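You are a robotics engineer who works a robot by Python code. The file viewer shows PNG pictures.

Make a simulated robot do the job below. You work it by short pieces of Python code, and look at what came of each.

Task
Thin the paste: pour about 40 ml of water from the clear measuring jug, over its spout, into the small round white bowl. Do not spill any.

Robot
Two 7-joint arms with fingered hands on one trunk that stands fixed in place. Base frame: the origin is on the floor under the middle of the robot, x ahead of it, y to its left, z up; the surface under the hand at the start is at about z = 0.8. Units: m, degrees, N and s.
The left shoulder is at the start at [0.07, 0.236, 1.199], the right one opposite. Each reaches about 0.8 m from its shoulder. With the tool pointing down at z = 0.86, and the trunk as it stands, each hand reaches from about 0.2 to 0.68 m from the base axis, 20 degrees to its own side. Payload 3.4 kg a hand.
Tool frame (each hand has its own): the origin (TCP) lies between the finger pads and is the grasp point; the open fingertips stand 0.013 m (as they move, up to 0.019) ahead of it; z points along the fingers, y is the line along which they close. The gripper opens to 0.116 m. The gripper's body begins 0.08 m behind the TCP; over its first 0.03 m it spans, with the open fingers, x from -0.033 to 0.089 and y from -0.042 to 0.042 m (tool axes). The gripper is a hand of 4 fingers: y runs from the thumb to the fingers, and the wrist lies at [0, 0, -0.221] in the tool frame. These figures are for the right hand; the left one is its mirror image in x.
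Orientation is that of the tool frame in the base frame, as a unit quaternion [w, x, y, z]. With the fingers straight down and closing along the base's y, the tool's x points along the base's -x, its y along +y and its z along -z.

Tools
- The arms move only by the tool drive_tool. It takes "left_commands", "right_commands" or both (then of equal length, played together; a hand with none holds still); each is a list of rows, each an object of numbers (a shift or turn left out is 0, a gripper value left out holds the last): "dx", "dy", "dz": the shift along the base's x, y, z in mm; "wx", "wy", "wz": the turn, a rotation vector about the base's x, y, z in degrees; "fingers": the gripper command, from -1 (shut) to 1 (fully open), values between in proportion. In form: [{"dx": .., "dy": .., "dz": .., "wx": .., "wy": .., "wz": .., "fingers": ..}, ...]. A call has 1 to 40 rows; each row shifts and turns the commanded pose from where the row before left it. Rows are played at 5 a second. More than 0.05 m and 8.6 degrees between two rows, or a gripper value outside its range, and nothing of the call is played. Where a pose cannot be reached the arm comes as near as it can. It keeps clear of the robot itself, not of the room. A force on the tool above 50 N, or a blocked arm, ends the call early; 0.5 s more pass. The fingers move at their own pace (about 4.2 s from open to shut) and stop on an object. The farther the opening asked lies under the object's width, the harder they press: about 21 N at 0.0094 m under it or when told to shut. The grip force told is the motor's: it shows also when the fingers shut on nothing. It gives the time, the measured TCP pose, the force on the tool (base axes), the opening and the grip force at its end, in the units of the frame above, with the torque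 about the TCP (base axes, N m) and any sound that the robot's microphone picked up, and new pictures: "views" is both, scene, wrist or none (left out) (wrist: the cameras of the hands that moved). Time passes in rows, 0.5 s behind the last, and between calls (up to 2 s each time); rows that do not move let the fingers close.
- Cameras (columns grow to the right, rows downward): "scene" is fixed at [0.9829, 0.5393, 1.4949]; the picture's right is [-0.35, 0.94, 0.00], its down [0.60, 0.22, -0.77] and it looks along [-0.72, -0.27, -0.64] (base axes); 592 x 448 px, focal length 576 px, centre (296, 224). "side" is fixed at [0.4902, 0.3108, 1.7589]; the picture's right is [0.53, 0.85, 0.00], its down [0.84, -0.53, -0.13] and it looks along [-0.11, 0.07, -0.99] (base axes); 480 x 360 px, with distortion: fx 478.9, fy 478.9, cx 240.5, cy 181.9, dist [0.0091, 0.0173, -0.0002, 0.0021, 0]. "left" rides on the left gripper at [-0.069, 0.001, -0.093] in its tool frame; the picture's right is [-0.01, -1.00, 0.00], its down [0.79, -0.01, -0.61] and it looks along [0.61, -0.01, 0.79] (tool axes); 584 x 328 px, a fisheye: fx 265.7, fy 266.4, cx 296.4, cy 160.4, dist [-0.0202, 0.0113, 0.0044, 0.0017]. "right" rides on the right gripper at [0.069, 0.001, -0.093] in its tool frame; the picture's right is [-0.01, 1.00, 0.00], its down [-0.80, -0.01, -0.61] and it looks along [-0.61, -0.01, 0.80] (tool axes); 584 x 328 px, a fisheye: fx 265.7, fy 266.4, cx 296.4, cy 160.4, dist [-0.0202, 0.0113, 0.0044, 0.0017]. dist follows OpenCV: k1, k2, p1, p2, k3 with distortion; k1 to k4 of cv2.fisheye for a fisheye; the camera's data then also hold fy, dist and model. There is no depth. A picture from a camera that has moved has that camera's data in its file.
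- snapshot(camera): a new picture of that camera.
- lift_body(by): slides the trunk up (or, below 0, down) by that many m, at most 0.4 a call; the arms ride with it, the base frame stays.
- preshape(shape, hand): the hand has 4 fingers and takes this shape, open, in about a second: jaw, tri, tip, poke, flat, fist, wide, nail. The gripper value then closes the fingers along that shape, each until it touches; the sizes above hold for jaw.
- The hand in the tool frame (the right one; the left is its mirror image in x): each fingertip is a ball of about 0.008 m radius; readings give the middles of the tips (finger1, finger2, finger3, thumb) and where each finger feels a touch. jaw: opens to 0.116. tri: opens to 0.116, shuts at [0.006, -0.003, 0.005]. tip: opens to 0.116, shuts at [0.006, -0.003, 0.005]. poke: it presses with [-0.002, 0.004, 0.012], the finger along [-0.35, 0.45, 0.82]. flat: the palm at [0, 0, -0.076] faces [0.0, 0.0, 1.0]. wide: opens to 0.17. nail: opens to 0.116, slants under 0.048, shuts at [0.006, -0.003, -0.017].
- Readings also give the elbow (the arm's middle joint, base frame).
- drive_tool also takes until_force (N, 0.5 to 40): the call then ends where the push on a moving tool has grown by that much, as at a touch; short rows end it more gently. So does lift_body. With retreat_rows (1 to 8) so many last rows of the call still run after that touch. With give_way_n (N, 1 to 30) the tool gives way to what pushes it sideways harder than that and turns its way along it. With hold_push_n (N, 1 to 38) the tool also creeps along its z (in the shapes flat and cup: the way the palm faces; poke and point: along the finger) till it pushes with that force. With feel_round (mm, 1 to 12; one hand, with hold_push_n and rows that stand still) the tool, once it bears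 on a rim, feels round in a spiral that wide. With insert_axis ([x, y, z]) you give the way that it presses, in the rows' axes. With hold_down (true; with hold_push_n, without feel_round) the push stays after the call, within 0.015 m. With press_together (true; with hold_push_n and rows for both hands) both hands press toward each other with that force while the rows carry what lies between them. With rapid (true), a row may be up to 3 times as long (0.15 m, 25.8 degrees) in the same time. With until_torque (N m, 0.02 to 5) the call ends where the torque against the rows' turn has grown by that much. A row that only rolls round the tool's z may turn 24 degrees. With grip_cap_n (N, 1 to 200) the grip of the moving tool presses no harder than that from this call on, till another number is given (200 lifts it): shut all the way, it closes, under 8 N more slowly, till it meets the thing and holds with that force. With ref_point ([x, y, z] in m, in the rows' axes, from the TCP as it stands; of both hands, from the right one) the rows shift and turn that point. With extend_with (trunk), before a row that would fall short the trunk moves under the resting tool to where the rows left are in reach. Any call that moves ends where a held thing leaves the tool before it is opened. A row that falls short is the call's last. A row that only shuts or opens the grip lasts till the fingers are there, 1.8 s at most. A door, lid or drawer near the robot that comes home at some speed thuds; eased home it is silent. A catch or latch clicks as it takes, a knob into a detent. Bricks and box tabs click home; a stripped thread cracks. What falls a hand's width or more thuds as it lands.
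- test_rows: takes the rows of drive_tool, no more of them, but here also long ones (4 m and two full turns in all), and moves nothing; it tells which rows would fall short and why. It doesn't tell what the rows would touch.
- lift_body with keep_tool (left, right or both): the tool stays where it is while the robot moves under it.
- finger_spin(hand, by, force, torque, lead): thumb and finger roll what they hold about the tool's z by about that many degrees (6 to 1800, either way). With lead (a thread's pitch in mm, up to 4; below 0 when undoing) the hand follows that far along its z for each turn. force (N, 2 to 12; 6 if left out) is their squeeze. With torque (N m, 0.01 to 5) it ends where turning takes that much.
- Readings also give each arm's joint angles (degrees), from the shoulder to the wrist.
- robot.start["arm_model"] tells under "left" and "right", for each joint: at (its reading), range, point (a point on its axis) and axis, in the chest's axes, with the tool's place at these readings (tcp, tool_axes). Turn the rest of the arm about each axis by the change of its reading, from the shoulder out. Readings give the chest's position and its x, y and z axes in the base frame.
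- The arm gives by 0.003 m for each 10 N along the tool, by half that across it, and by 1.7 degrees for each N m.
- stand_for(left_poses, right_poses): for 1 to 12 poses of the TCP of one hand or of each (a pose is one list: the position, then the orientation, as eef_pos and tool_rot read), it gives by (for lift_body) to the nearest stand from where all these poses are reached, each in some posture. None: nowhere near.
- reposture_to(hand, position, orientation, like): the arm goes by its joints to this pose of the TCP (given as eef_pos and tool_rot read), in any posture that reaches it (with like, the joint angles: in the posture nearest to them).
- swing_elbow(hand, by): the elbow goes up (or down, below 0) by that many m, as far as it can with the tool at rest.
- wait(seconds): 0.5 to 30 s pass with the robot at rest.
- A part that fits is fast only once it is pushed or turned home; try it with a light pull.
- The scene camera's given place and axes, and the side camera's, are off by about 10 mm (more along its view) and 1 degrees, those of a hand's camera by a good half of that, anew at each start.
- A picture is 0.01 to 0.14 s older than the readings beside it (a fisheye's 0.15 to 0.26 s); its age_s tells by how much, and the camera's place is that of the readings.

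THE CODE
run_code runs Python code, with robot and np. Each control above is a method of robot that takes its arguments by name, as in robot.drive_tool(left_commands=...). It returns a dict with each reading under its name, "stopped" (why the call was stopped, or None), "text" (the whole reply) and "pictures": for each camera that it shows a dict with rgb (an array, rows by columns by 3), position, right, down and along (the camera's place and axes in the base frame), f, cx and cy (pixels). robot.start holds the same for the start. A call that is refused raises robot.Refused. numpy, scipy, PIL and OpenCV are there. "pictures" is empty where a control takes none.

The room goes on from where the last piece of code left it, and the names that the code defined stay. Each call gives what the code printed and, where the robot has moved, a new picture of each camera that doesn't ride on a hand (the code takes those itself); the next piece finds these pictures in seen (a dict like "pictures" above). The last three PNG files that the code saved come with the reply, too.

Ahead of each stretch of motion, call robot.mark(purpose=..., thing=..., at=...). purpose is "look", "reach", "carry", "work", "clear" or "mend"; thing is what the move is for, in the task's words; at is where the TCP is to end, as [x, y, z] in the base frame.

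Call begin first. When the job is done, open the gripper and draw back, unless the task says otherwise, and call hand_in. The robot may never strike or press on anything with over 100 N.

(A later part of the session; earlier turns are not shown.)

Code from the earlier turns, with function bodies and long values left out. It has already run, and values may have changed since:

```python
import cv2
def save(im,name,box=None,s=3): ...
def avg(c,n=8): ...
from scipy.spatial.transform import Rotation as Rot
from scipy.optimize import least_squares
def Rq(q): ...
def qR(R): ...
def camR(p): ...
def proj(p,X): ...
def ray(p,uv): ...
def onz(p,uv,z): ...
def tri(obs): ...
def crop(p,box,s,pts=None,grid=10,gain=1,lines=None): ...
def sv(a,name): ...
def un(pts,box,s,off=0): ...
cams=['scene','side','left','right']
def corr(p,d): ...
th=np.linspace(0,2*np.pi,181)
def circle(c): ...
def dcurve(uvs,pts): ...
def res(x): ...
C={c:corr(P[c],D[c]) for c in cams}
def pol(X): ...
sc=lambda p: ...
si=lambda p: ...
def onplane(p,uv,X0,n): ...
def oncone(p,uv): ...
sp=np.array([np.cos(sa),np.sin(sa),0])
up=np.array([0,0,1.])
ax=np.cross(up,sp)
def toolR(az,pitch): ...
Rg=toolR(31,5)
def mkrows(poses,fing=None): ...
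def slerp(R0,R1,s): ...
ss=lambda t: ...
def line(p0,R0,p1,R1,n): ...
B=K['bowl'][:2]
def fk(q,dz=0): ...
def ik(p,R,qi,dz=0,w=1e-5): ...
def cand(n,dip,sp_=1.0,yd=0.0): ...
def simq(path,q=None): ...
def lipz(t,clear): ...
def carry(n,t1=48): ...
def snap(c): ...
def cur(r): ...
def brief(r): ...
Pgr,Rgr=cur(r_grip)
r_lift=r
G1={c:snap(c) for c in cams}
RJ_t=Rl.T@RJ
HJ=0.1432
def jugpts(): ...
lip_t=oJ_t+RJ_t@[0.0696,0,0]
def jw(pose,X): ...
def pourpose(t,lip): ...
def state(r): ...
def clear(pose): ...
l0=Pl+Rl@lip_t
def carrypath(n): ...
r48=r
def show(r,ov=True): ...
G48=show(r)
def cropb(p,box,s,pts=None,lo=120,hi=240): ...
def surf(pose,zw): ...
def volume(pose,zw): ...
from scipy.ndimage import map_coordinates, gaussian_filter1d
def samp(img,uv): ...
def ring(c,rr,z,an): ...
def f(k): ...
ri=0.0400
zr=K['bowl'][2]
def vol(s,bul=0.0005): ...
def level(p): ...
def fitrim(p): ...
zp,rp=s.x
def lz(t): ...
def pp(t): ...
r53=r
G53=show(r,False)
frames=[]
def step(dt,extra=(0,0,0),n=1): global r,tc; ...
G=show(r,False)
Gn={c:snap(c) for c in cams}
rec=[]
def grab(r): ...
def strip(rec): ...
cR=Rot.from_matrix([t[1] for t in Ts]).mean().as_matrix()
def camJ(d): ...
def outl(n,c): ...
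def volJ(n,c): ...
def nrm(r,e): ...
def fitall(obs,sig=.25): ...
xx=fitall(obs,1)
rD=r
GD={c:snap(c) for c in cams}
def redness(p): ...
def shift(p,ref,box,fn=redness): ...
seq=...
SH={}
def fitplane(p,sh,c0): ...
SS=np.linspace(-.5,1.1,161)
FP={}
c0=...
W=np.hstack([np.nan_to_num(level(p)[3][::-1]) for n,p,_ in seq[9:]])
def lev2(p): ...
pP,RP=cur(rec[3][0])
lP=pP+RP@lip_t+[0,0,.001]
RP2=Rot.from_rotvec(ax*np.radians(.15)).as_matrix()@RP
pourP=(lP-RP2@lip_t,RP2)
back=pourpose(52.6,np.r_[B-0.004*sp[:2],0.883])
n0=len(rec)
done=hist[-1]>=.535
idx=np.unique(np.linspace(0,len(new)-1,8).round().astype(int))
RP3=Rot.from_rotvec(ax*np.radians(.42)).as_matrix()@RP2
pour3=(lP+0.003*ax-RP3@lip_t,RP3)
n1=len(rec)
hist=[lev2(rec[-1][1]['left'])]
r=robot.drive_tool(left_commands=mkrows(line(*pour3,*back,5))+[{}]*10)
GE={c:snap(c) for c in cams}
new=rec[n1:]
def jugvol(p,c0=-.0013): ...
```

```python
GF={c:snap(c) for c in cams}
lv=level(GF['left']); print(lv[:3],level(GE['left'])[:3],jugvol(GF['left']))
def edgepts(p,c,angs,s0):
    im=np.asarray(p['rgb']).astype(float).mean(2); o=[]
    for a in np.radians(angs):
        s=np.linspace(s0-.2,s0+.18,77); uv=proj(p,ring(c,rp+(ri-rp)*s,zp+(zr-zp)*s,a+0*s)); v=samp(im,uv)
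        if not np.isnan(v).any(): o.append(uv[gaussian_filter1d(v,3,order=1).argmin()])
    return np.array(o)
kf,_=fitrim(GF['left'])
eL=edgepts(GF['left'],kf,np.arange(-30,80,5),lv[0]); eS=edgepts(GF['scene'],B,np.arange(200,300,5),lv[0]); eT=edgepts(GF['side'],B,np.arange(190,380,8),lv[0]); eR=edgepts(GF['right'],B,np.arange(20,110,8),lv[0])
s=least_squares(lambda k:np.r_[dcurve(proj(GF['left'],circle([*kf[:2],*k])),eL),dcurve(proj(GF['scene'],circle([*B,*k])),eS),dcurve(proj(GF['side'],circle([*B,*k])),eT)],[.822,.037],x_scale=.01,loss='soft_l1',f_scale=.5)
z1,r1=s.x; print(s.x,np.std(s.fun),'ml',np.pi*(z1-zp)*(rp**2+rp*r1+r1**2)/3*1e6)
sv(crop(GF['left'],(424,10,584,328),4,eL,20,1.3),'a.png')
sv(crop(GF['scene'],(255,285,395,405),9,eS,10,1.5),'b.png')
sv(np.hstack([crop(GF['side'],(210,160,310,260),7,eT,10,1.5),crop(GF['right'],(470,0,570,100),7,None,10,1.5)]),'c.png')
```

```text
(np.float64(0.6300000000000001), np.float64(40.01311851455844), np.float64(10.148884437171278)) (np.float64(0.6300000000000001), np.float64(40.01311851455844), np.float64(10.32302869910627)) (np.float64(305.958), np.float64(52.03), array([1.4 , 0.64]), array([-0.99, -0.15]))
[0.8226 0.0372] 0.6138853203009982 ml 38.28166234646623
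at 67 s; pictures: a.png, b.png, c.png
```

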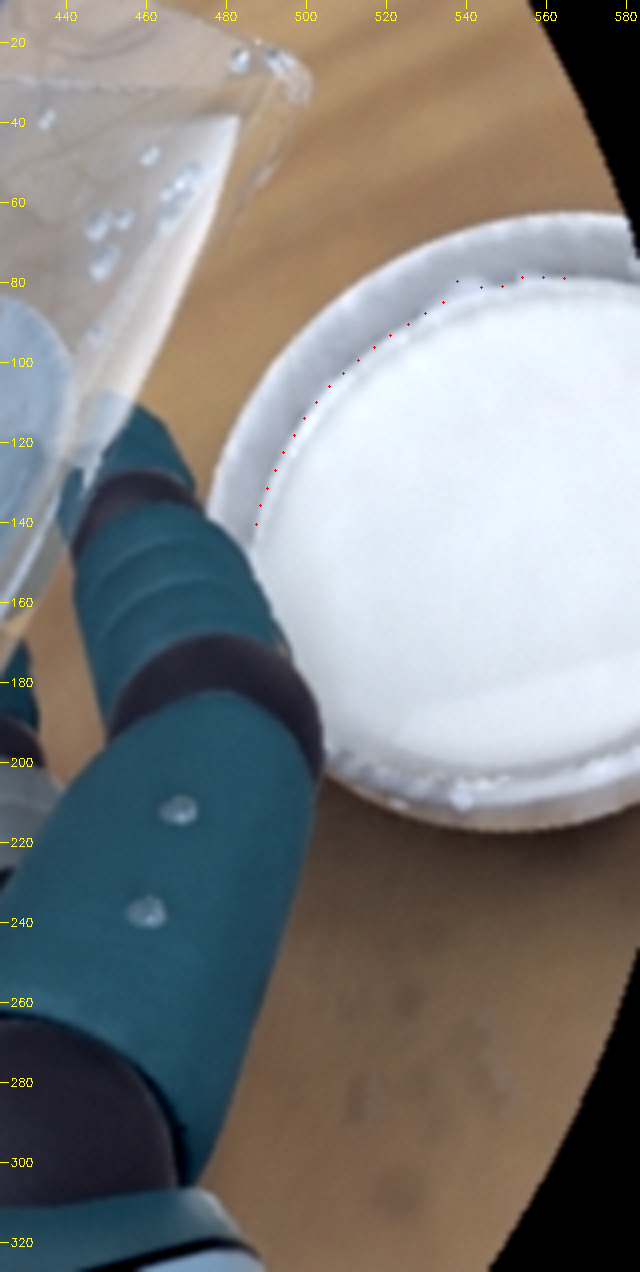

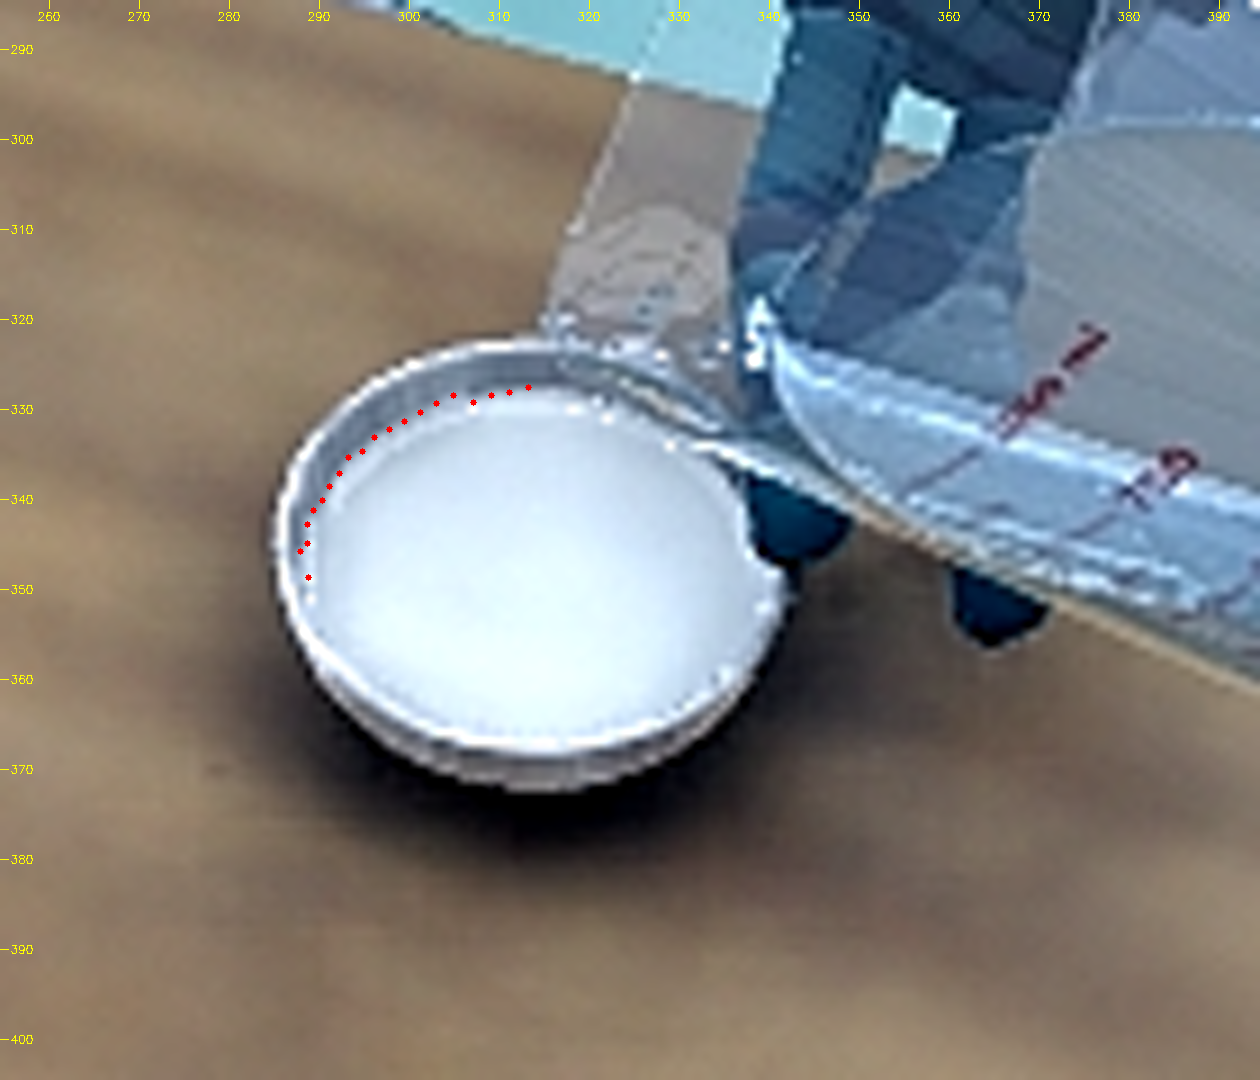

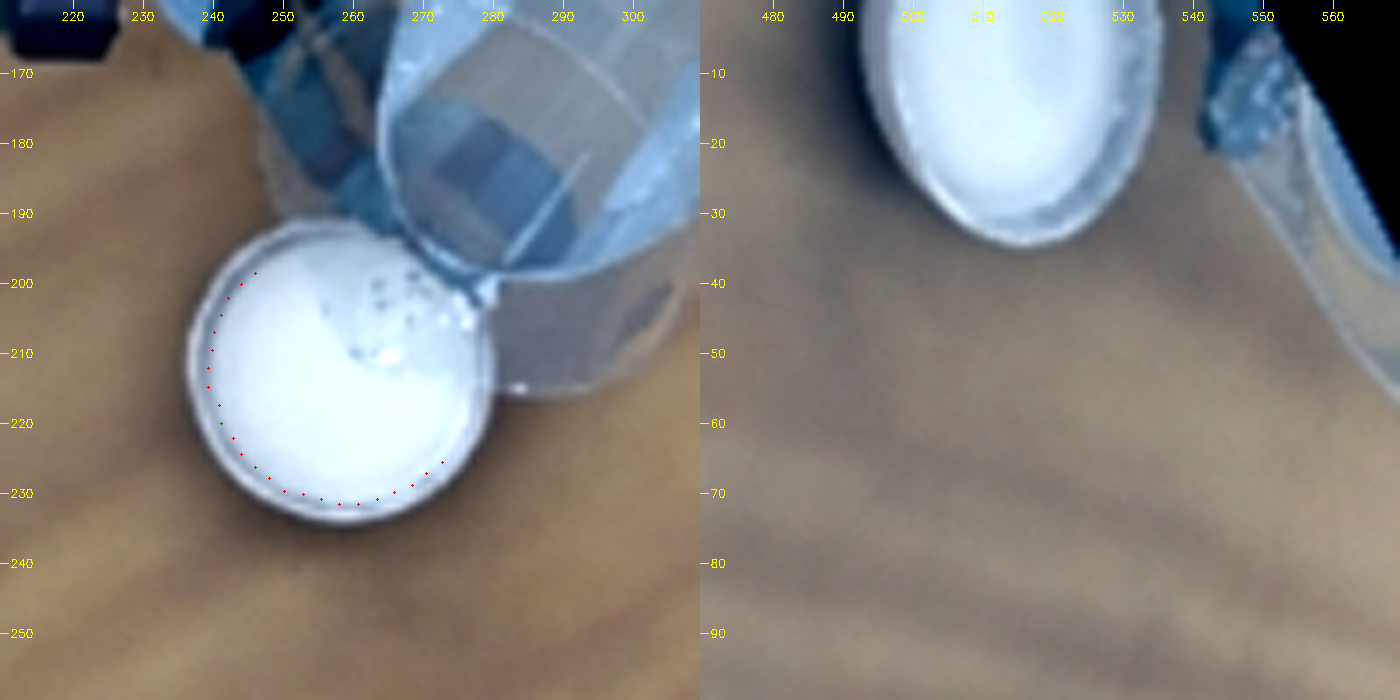

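```python
pc,Rc=cur(r); lc=pc+Rc@lip_t; t0=state(r)['tilt']
Rend=slerp(Rgr,pourpose(0,l0)[1],.5); Pend=Pgr+np.array([0,0,.007])-0.002*Rg[:,2]; le=Pend+Rend@lip_t
n=30; pa=[(pc,Rc)]
for i in range(1,n+1):
    s=float(ss(i/n)); t=t0*(1-s); sh_=float(ss((i/n)**1.15))
    l=lc+(le-lc)*sh_; l[2]=lipz(t,(lc[2]-lipz(t0,0))*(1-s)+(le[2]-lipz(0,0))*s+.012*np.sin(np.pi*s))
    R=pourpose(t,l)[1]@slerp(pourpose(t0,l)[1].T@Rc,pourpose(0,l)[1].T@Rend,s); pa.append((l-R@lip_t,R))
cl=np.array([clear(p_) for p_ in pa]); print(cl.min(0),cl[:4])
tr=robot.test_rows(left_commands=mkrows(pa))['text']; print(tr)
if 'every row' in tr and cl.min()>.004:
    robot.mark(purpose='carry',thing='clear measuring jug',at=[float(v) for v in Pend-[0,0,.007]])
    r=robot.drive_tool(left_commands=mkrows(pa)); brief(r)
    if not r['stopped']:
        r=robot.drive_tool(left_commands=[{'dz':-1.5}]*3+[{'dz':-1.0}]*6,until_force=3.5); brief(r); print(state(r),cur(r)[0]-Pgr)
        sv(crop(snap('left'),(0,0,584,328),2,None,40),'a.png')
```

```text
[0.0069 0.0341 0.0214 0.0129] [[0.0125 0.0341 0.0214 0.0129]
 [0.0126 0.0344 0.0216 0.0132]
 [0.0129 0.0351 0.0225 0.0143]
 [0.0134 0.0363 0.0238 0.0161]]
every row is in reach
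left fingertips at the last pose, as now bent (base frame): [[0.492, 0.592, 0.902], [0.492, 0.588, 0.864], [0.554, 0.48, 0.864], [0.556, 0.475, 0.902]]
t: 73.5
left_eef_pos: [0.5176, 0.5367, 0.8824]
left_tool_rot: [0.651, -0.194, 0.711, 0.18]
left_ft_force: [0.6, 0.6, -5.1]
left_wrist_torque: [-0.03, 0.02, 0.01]
left_gripper_width: 0.1239
left_finger_force: 20.6
left_fingertips: [[-0.0199, 0.0607, 0.0048], [0.0193, 0.057, 0.006], [0.0188, -0.0667, 0.0042], [-0.0185, -0.0722, -0.0002]]
left_touch: [[-0.0193, 0.053, -0.0104], [0.0176, 0.0526, -0.0041], [0.018, -0.0592, -0.0045], [-0.0186, -0.0626, -0.0147]]
left_joint angles: [-1.8, -3.3, 37.5, 94.9, -133.4, 9.2, -138.5]
left_elbow: [0.0816, 0.2382, 0.9241]
left joints allow a turn about the tool's z of: [70.0, -60.0]
chest position: [0.0063, 0.0027, 1.199]
t: 76.0
left_eef_pos: [0.5175, 0.536, 0.8749]
left_tool_rot: [0.652, -0.193, 0.71, 0.181]
left_ft_force: [0.9, -0.1, -2.8]
left_wrist_torque: [0.06, -0.02, -0.01]
left_gripper_width: 0.1238
left_finger_force: 20.8
left_fingertips: [[-0.0199, 0.0607, 0.0048], [0.0193, 0.057, 0.006], [0.0188, -0.0667, 0.0042], [-0.0178, -0.0729, 0.0005]]
left_touch: [[-0.0187, 0.0524, -0.0105], [0.0183, 0.0511, -0.0031], [0.0179, -0.0592, -0.005], [-0.0189, -0.0624, -0.0145]]
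left_joint angles: [-2.9, -1.7, 35.8, 93.4, -131.8, 6.8, -138.3]
left_elbow: [0.0761, 0.247, 0.9223]
left joints allow a turn about the tool's z of: [70.0, -70.0]
chest position: [0.0058, 0.0023, 1.199]
stopped in row 9 (left hand): the force on the tool changed by as much as was asked; the commanded pose now lies on the row's line, as far along as the tool got
{'tilt': 0.04, 'side': -0.16, 'lip': array([-0.0647,  0.1262,  0.9425])} [-0.0008 -0.0015 -0.0016]
at 76 s; pictures: scene, side, a.png
```

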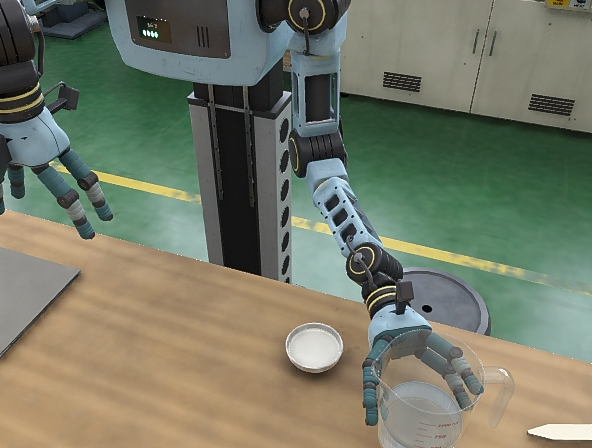

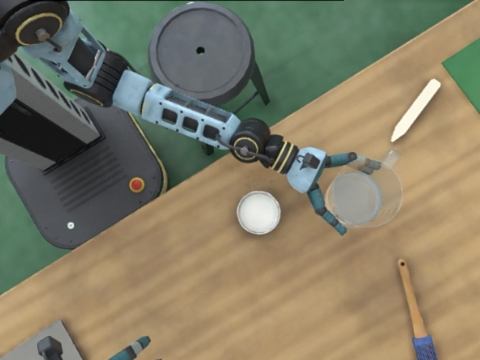

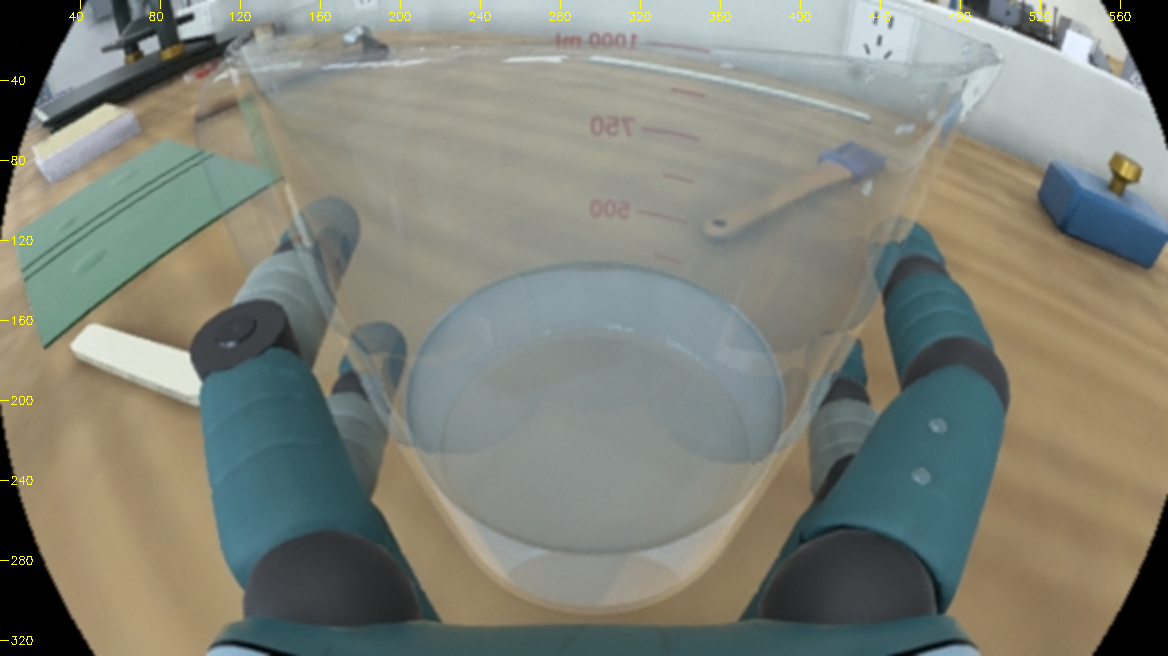

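```python
pc,Rc=cur(r)
n=14; pa=[(pc-Rc[:,2]*.11*ss(i/n)+up*.06*ss((ss(i/n)-.25)/.75),Rc) for i in range(n+1)]
tr=robot.test_rows(left_commands=mkrows(pa))['text']; print(tr)
robot.mark(purpose='clear',thing='clear measuring jug',at=[float(v) for v in pa[-1][0]])
r=robot.drive_tool(left_commands=[{'fingers':.72}]); brief(r)
if 'every row' in tr and r['left_gripper_width']>.14:
    r=robot.drive_tool(left_commands=mkrows(pa)); brief(r)
GZ={c:snap(c) for c in cams}
sv(crop(GZ['left'],(0,0,584,328),2,None,40),'a.png')
sv(np.vstack([crop(g['scene'],(260,290,530,448),4,None,20,1.3) for g in (C,GZ)]),'b.png')
sv(np.vstack([crop(g['side'],(205,135,425,255),5,None,20,1.5) for g in (C,GZ)]),'c.png')
```

```text
every row is in reach
left fingertips at the last pose, as now bent (base frame): [[0.398, 0.536, 0.963], [0.398, 0.532, 0.925], [0.459, 0.425, 0.925], [0.461, 0.419, 0.962]]
t: 77.2
left_eef_pos: [0.5179, 0.5358, 0.8747]
left_tool_rot: [0.652, -0.193, 0.711, 0.179]
left_ft_force: [-0.6, -1.2, 0.6]
left_mean force: [-0.2, 0.15, -1.1]
left_wrist_torque: [-0.02, 0.01, 0.0]
left_gripper_width: 0.1467
left_finger_force: 0.0
left_fingertips: [[-0.019, 0.0806, -0.005], [0.019, 0.0811, -0.0045], [0.0193, -0.0821, -0.005], [-0.0184, -0.0807, -0.0047]]
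left_joint angles: [-2.7, -1.8, 35.9, 93.3, -131.9, 6.9, -138.4]
left_elbow: [0.0785, 0.2427, 0.9218]
left joints allow a turn about the tool's z of: [70.0, -70.0]
chest position: [0.0025, 0.0015, 1.1989]
t: 80.9
left_eef_pos: [0.423, 0.48, 0.9449]
left_tool_rot: [0.653, -0.194, 0.71, 0.18]
left_ft_force: [-0.2, -0.2, 1.0]
left_wrist_torque: [-0.06, 0.02, 0.0]
left_gripper_width: 0.1466
left_finger_force: 0.1
left_fingertips: [[-0.019, 0.0806, -0.005], [0.019, 0.0811, -0.0045], [0.0193, -0.0821, -0.005], [-0.0184, -0.0807, -0.0047]]
left_joint angles: [-24.2, -12.1, 33.0, 126.1, -162.8, 14.6, -103.6]
left_elbow: [-0.0211, 0.1936, 0.9435]
left joints allow a turn about the tool's z of: [70.0, 0.0]
chest position: [0.0034, 0.0006, 1.199]
at 81 s; pictures: scene, side, a.png, b.png, c.png
```

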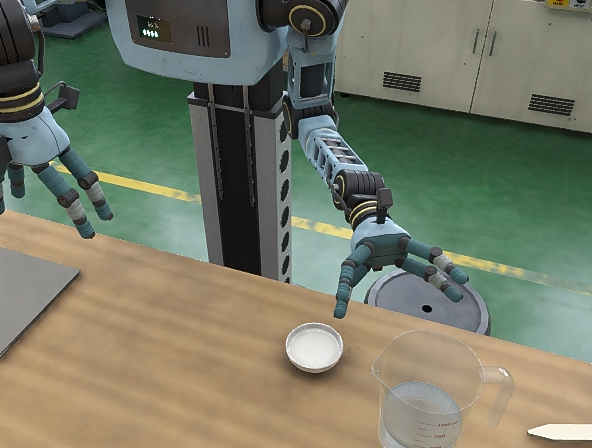

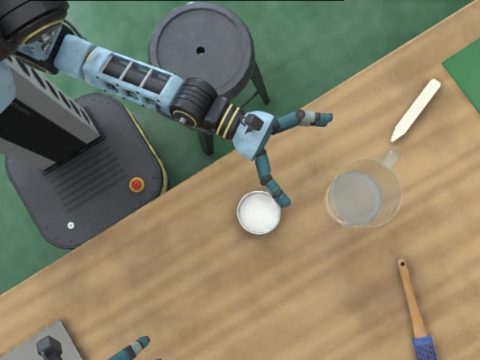

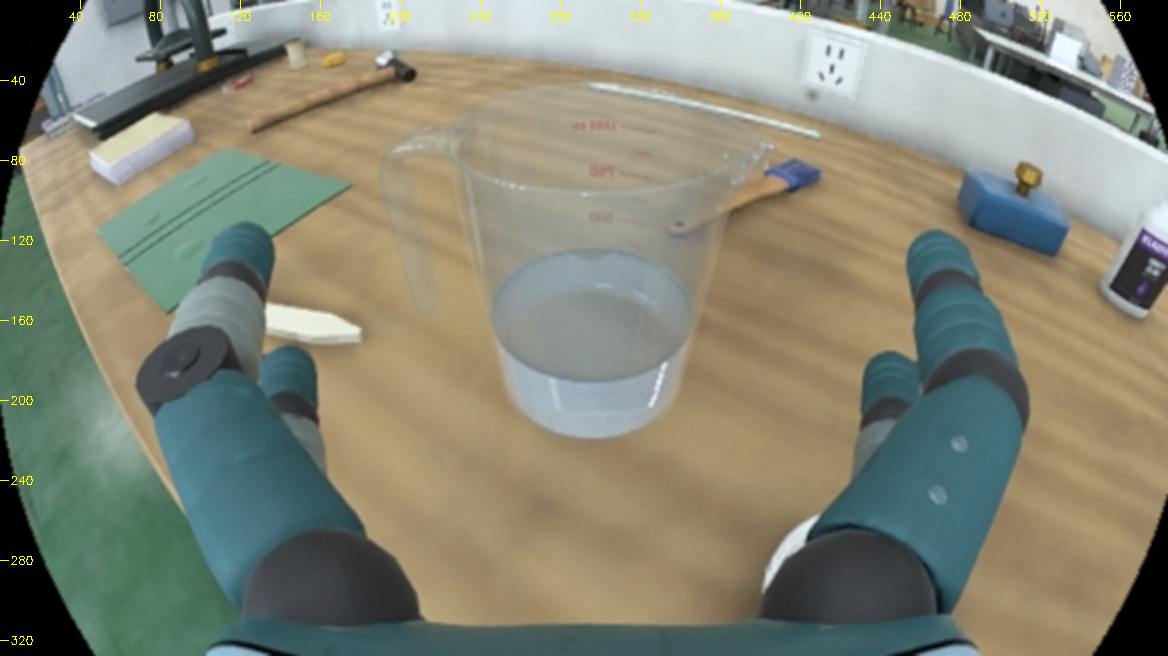

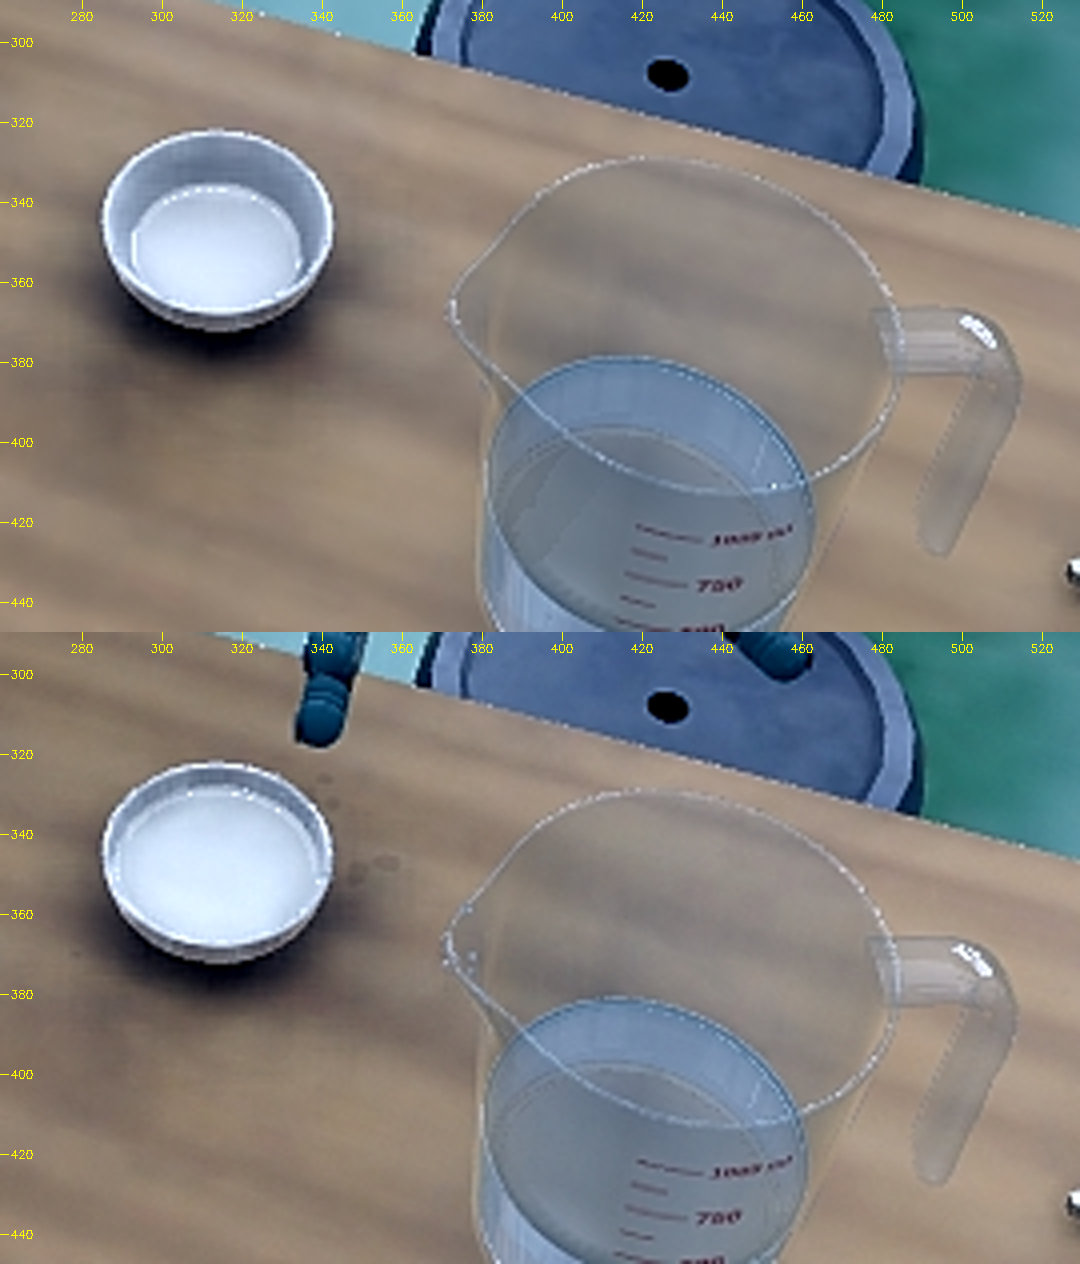

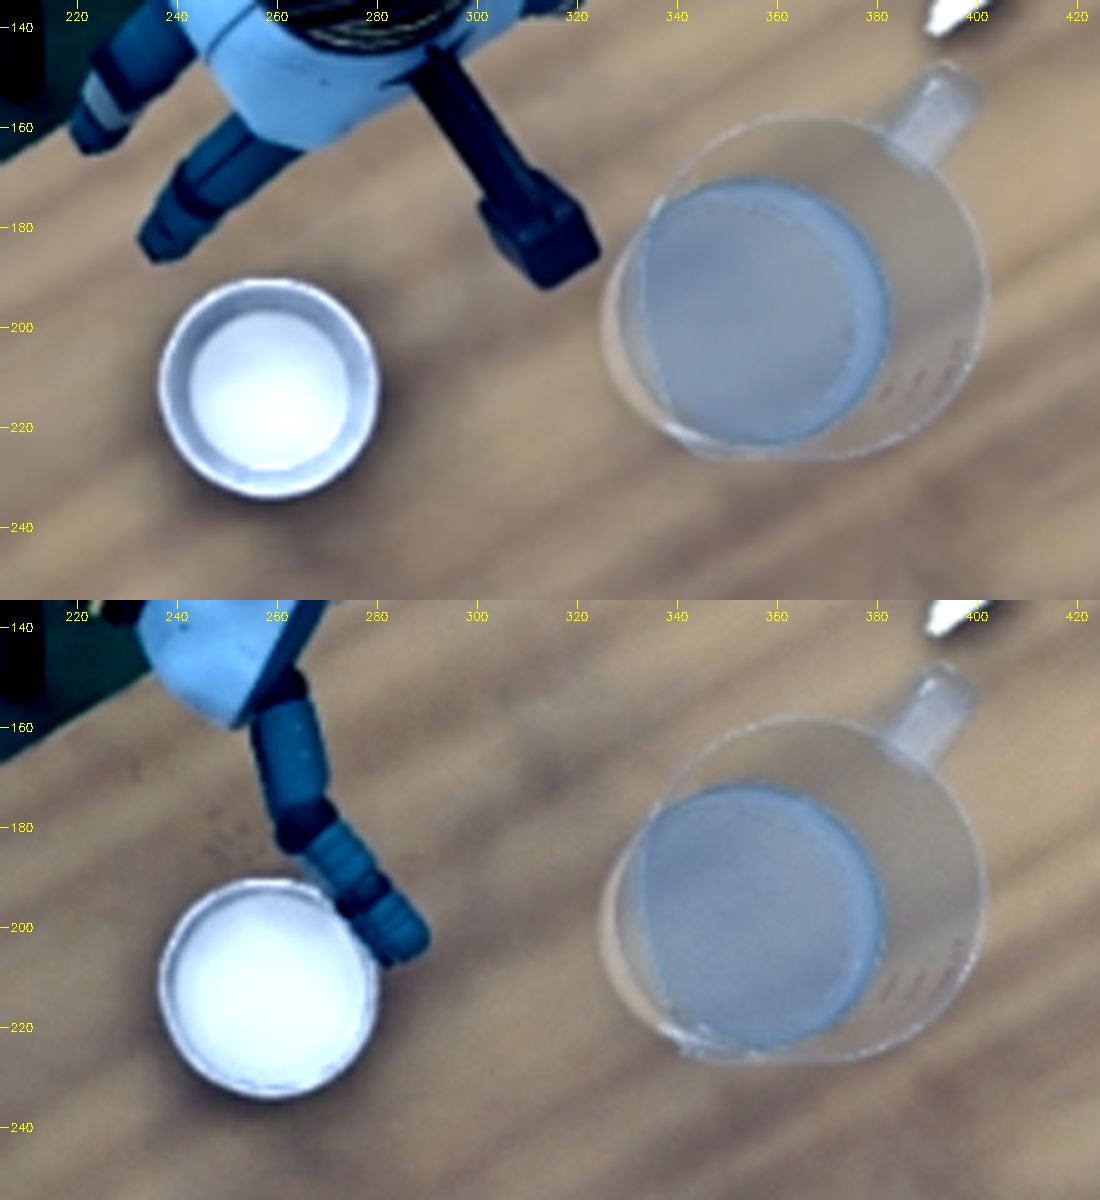

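Request:
hand_in()

```text
Handed in.
```

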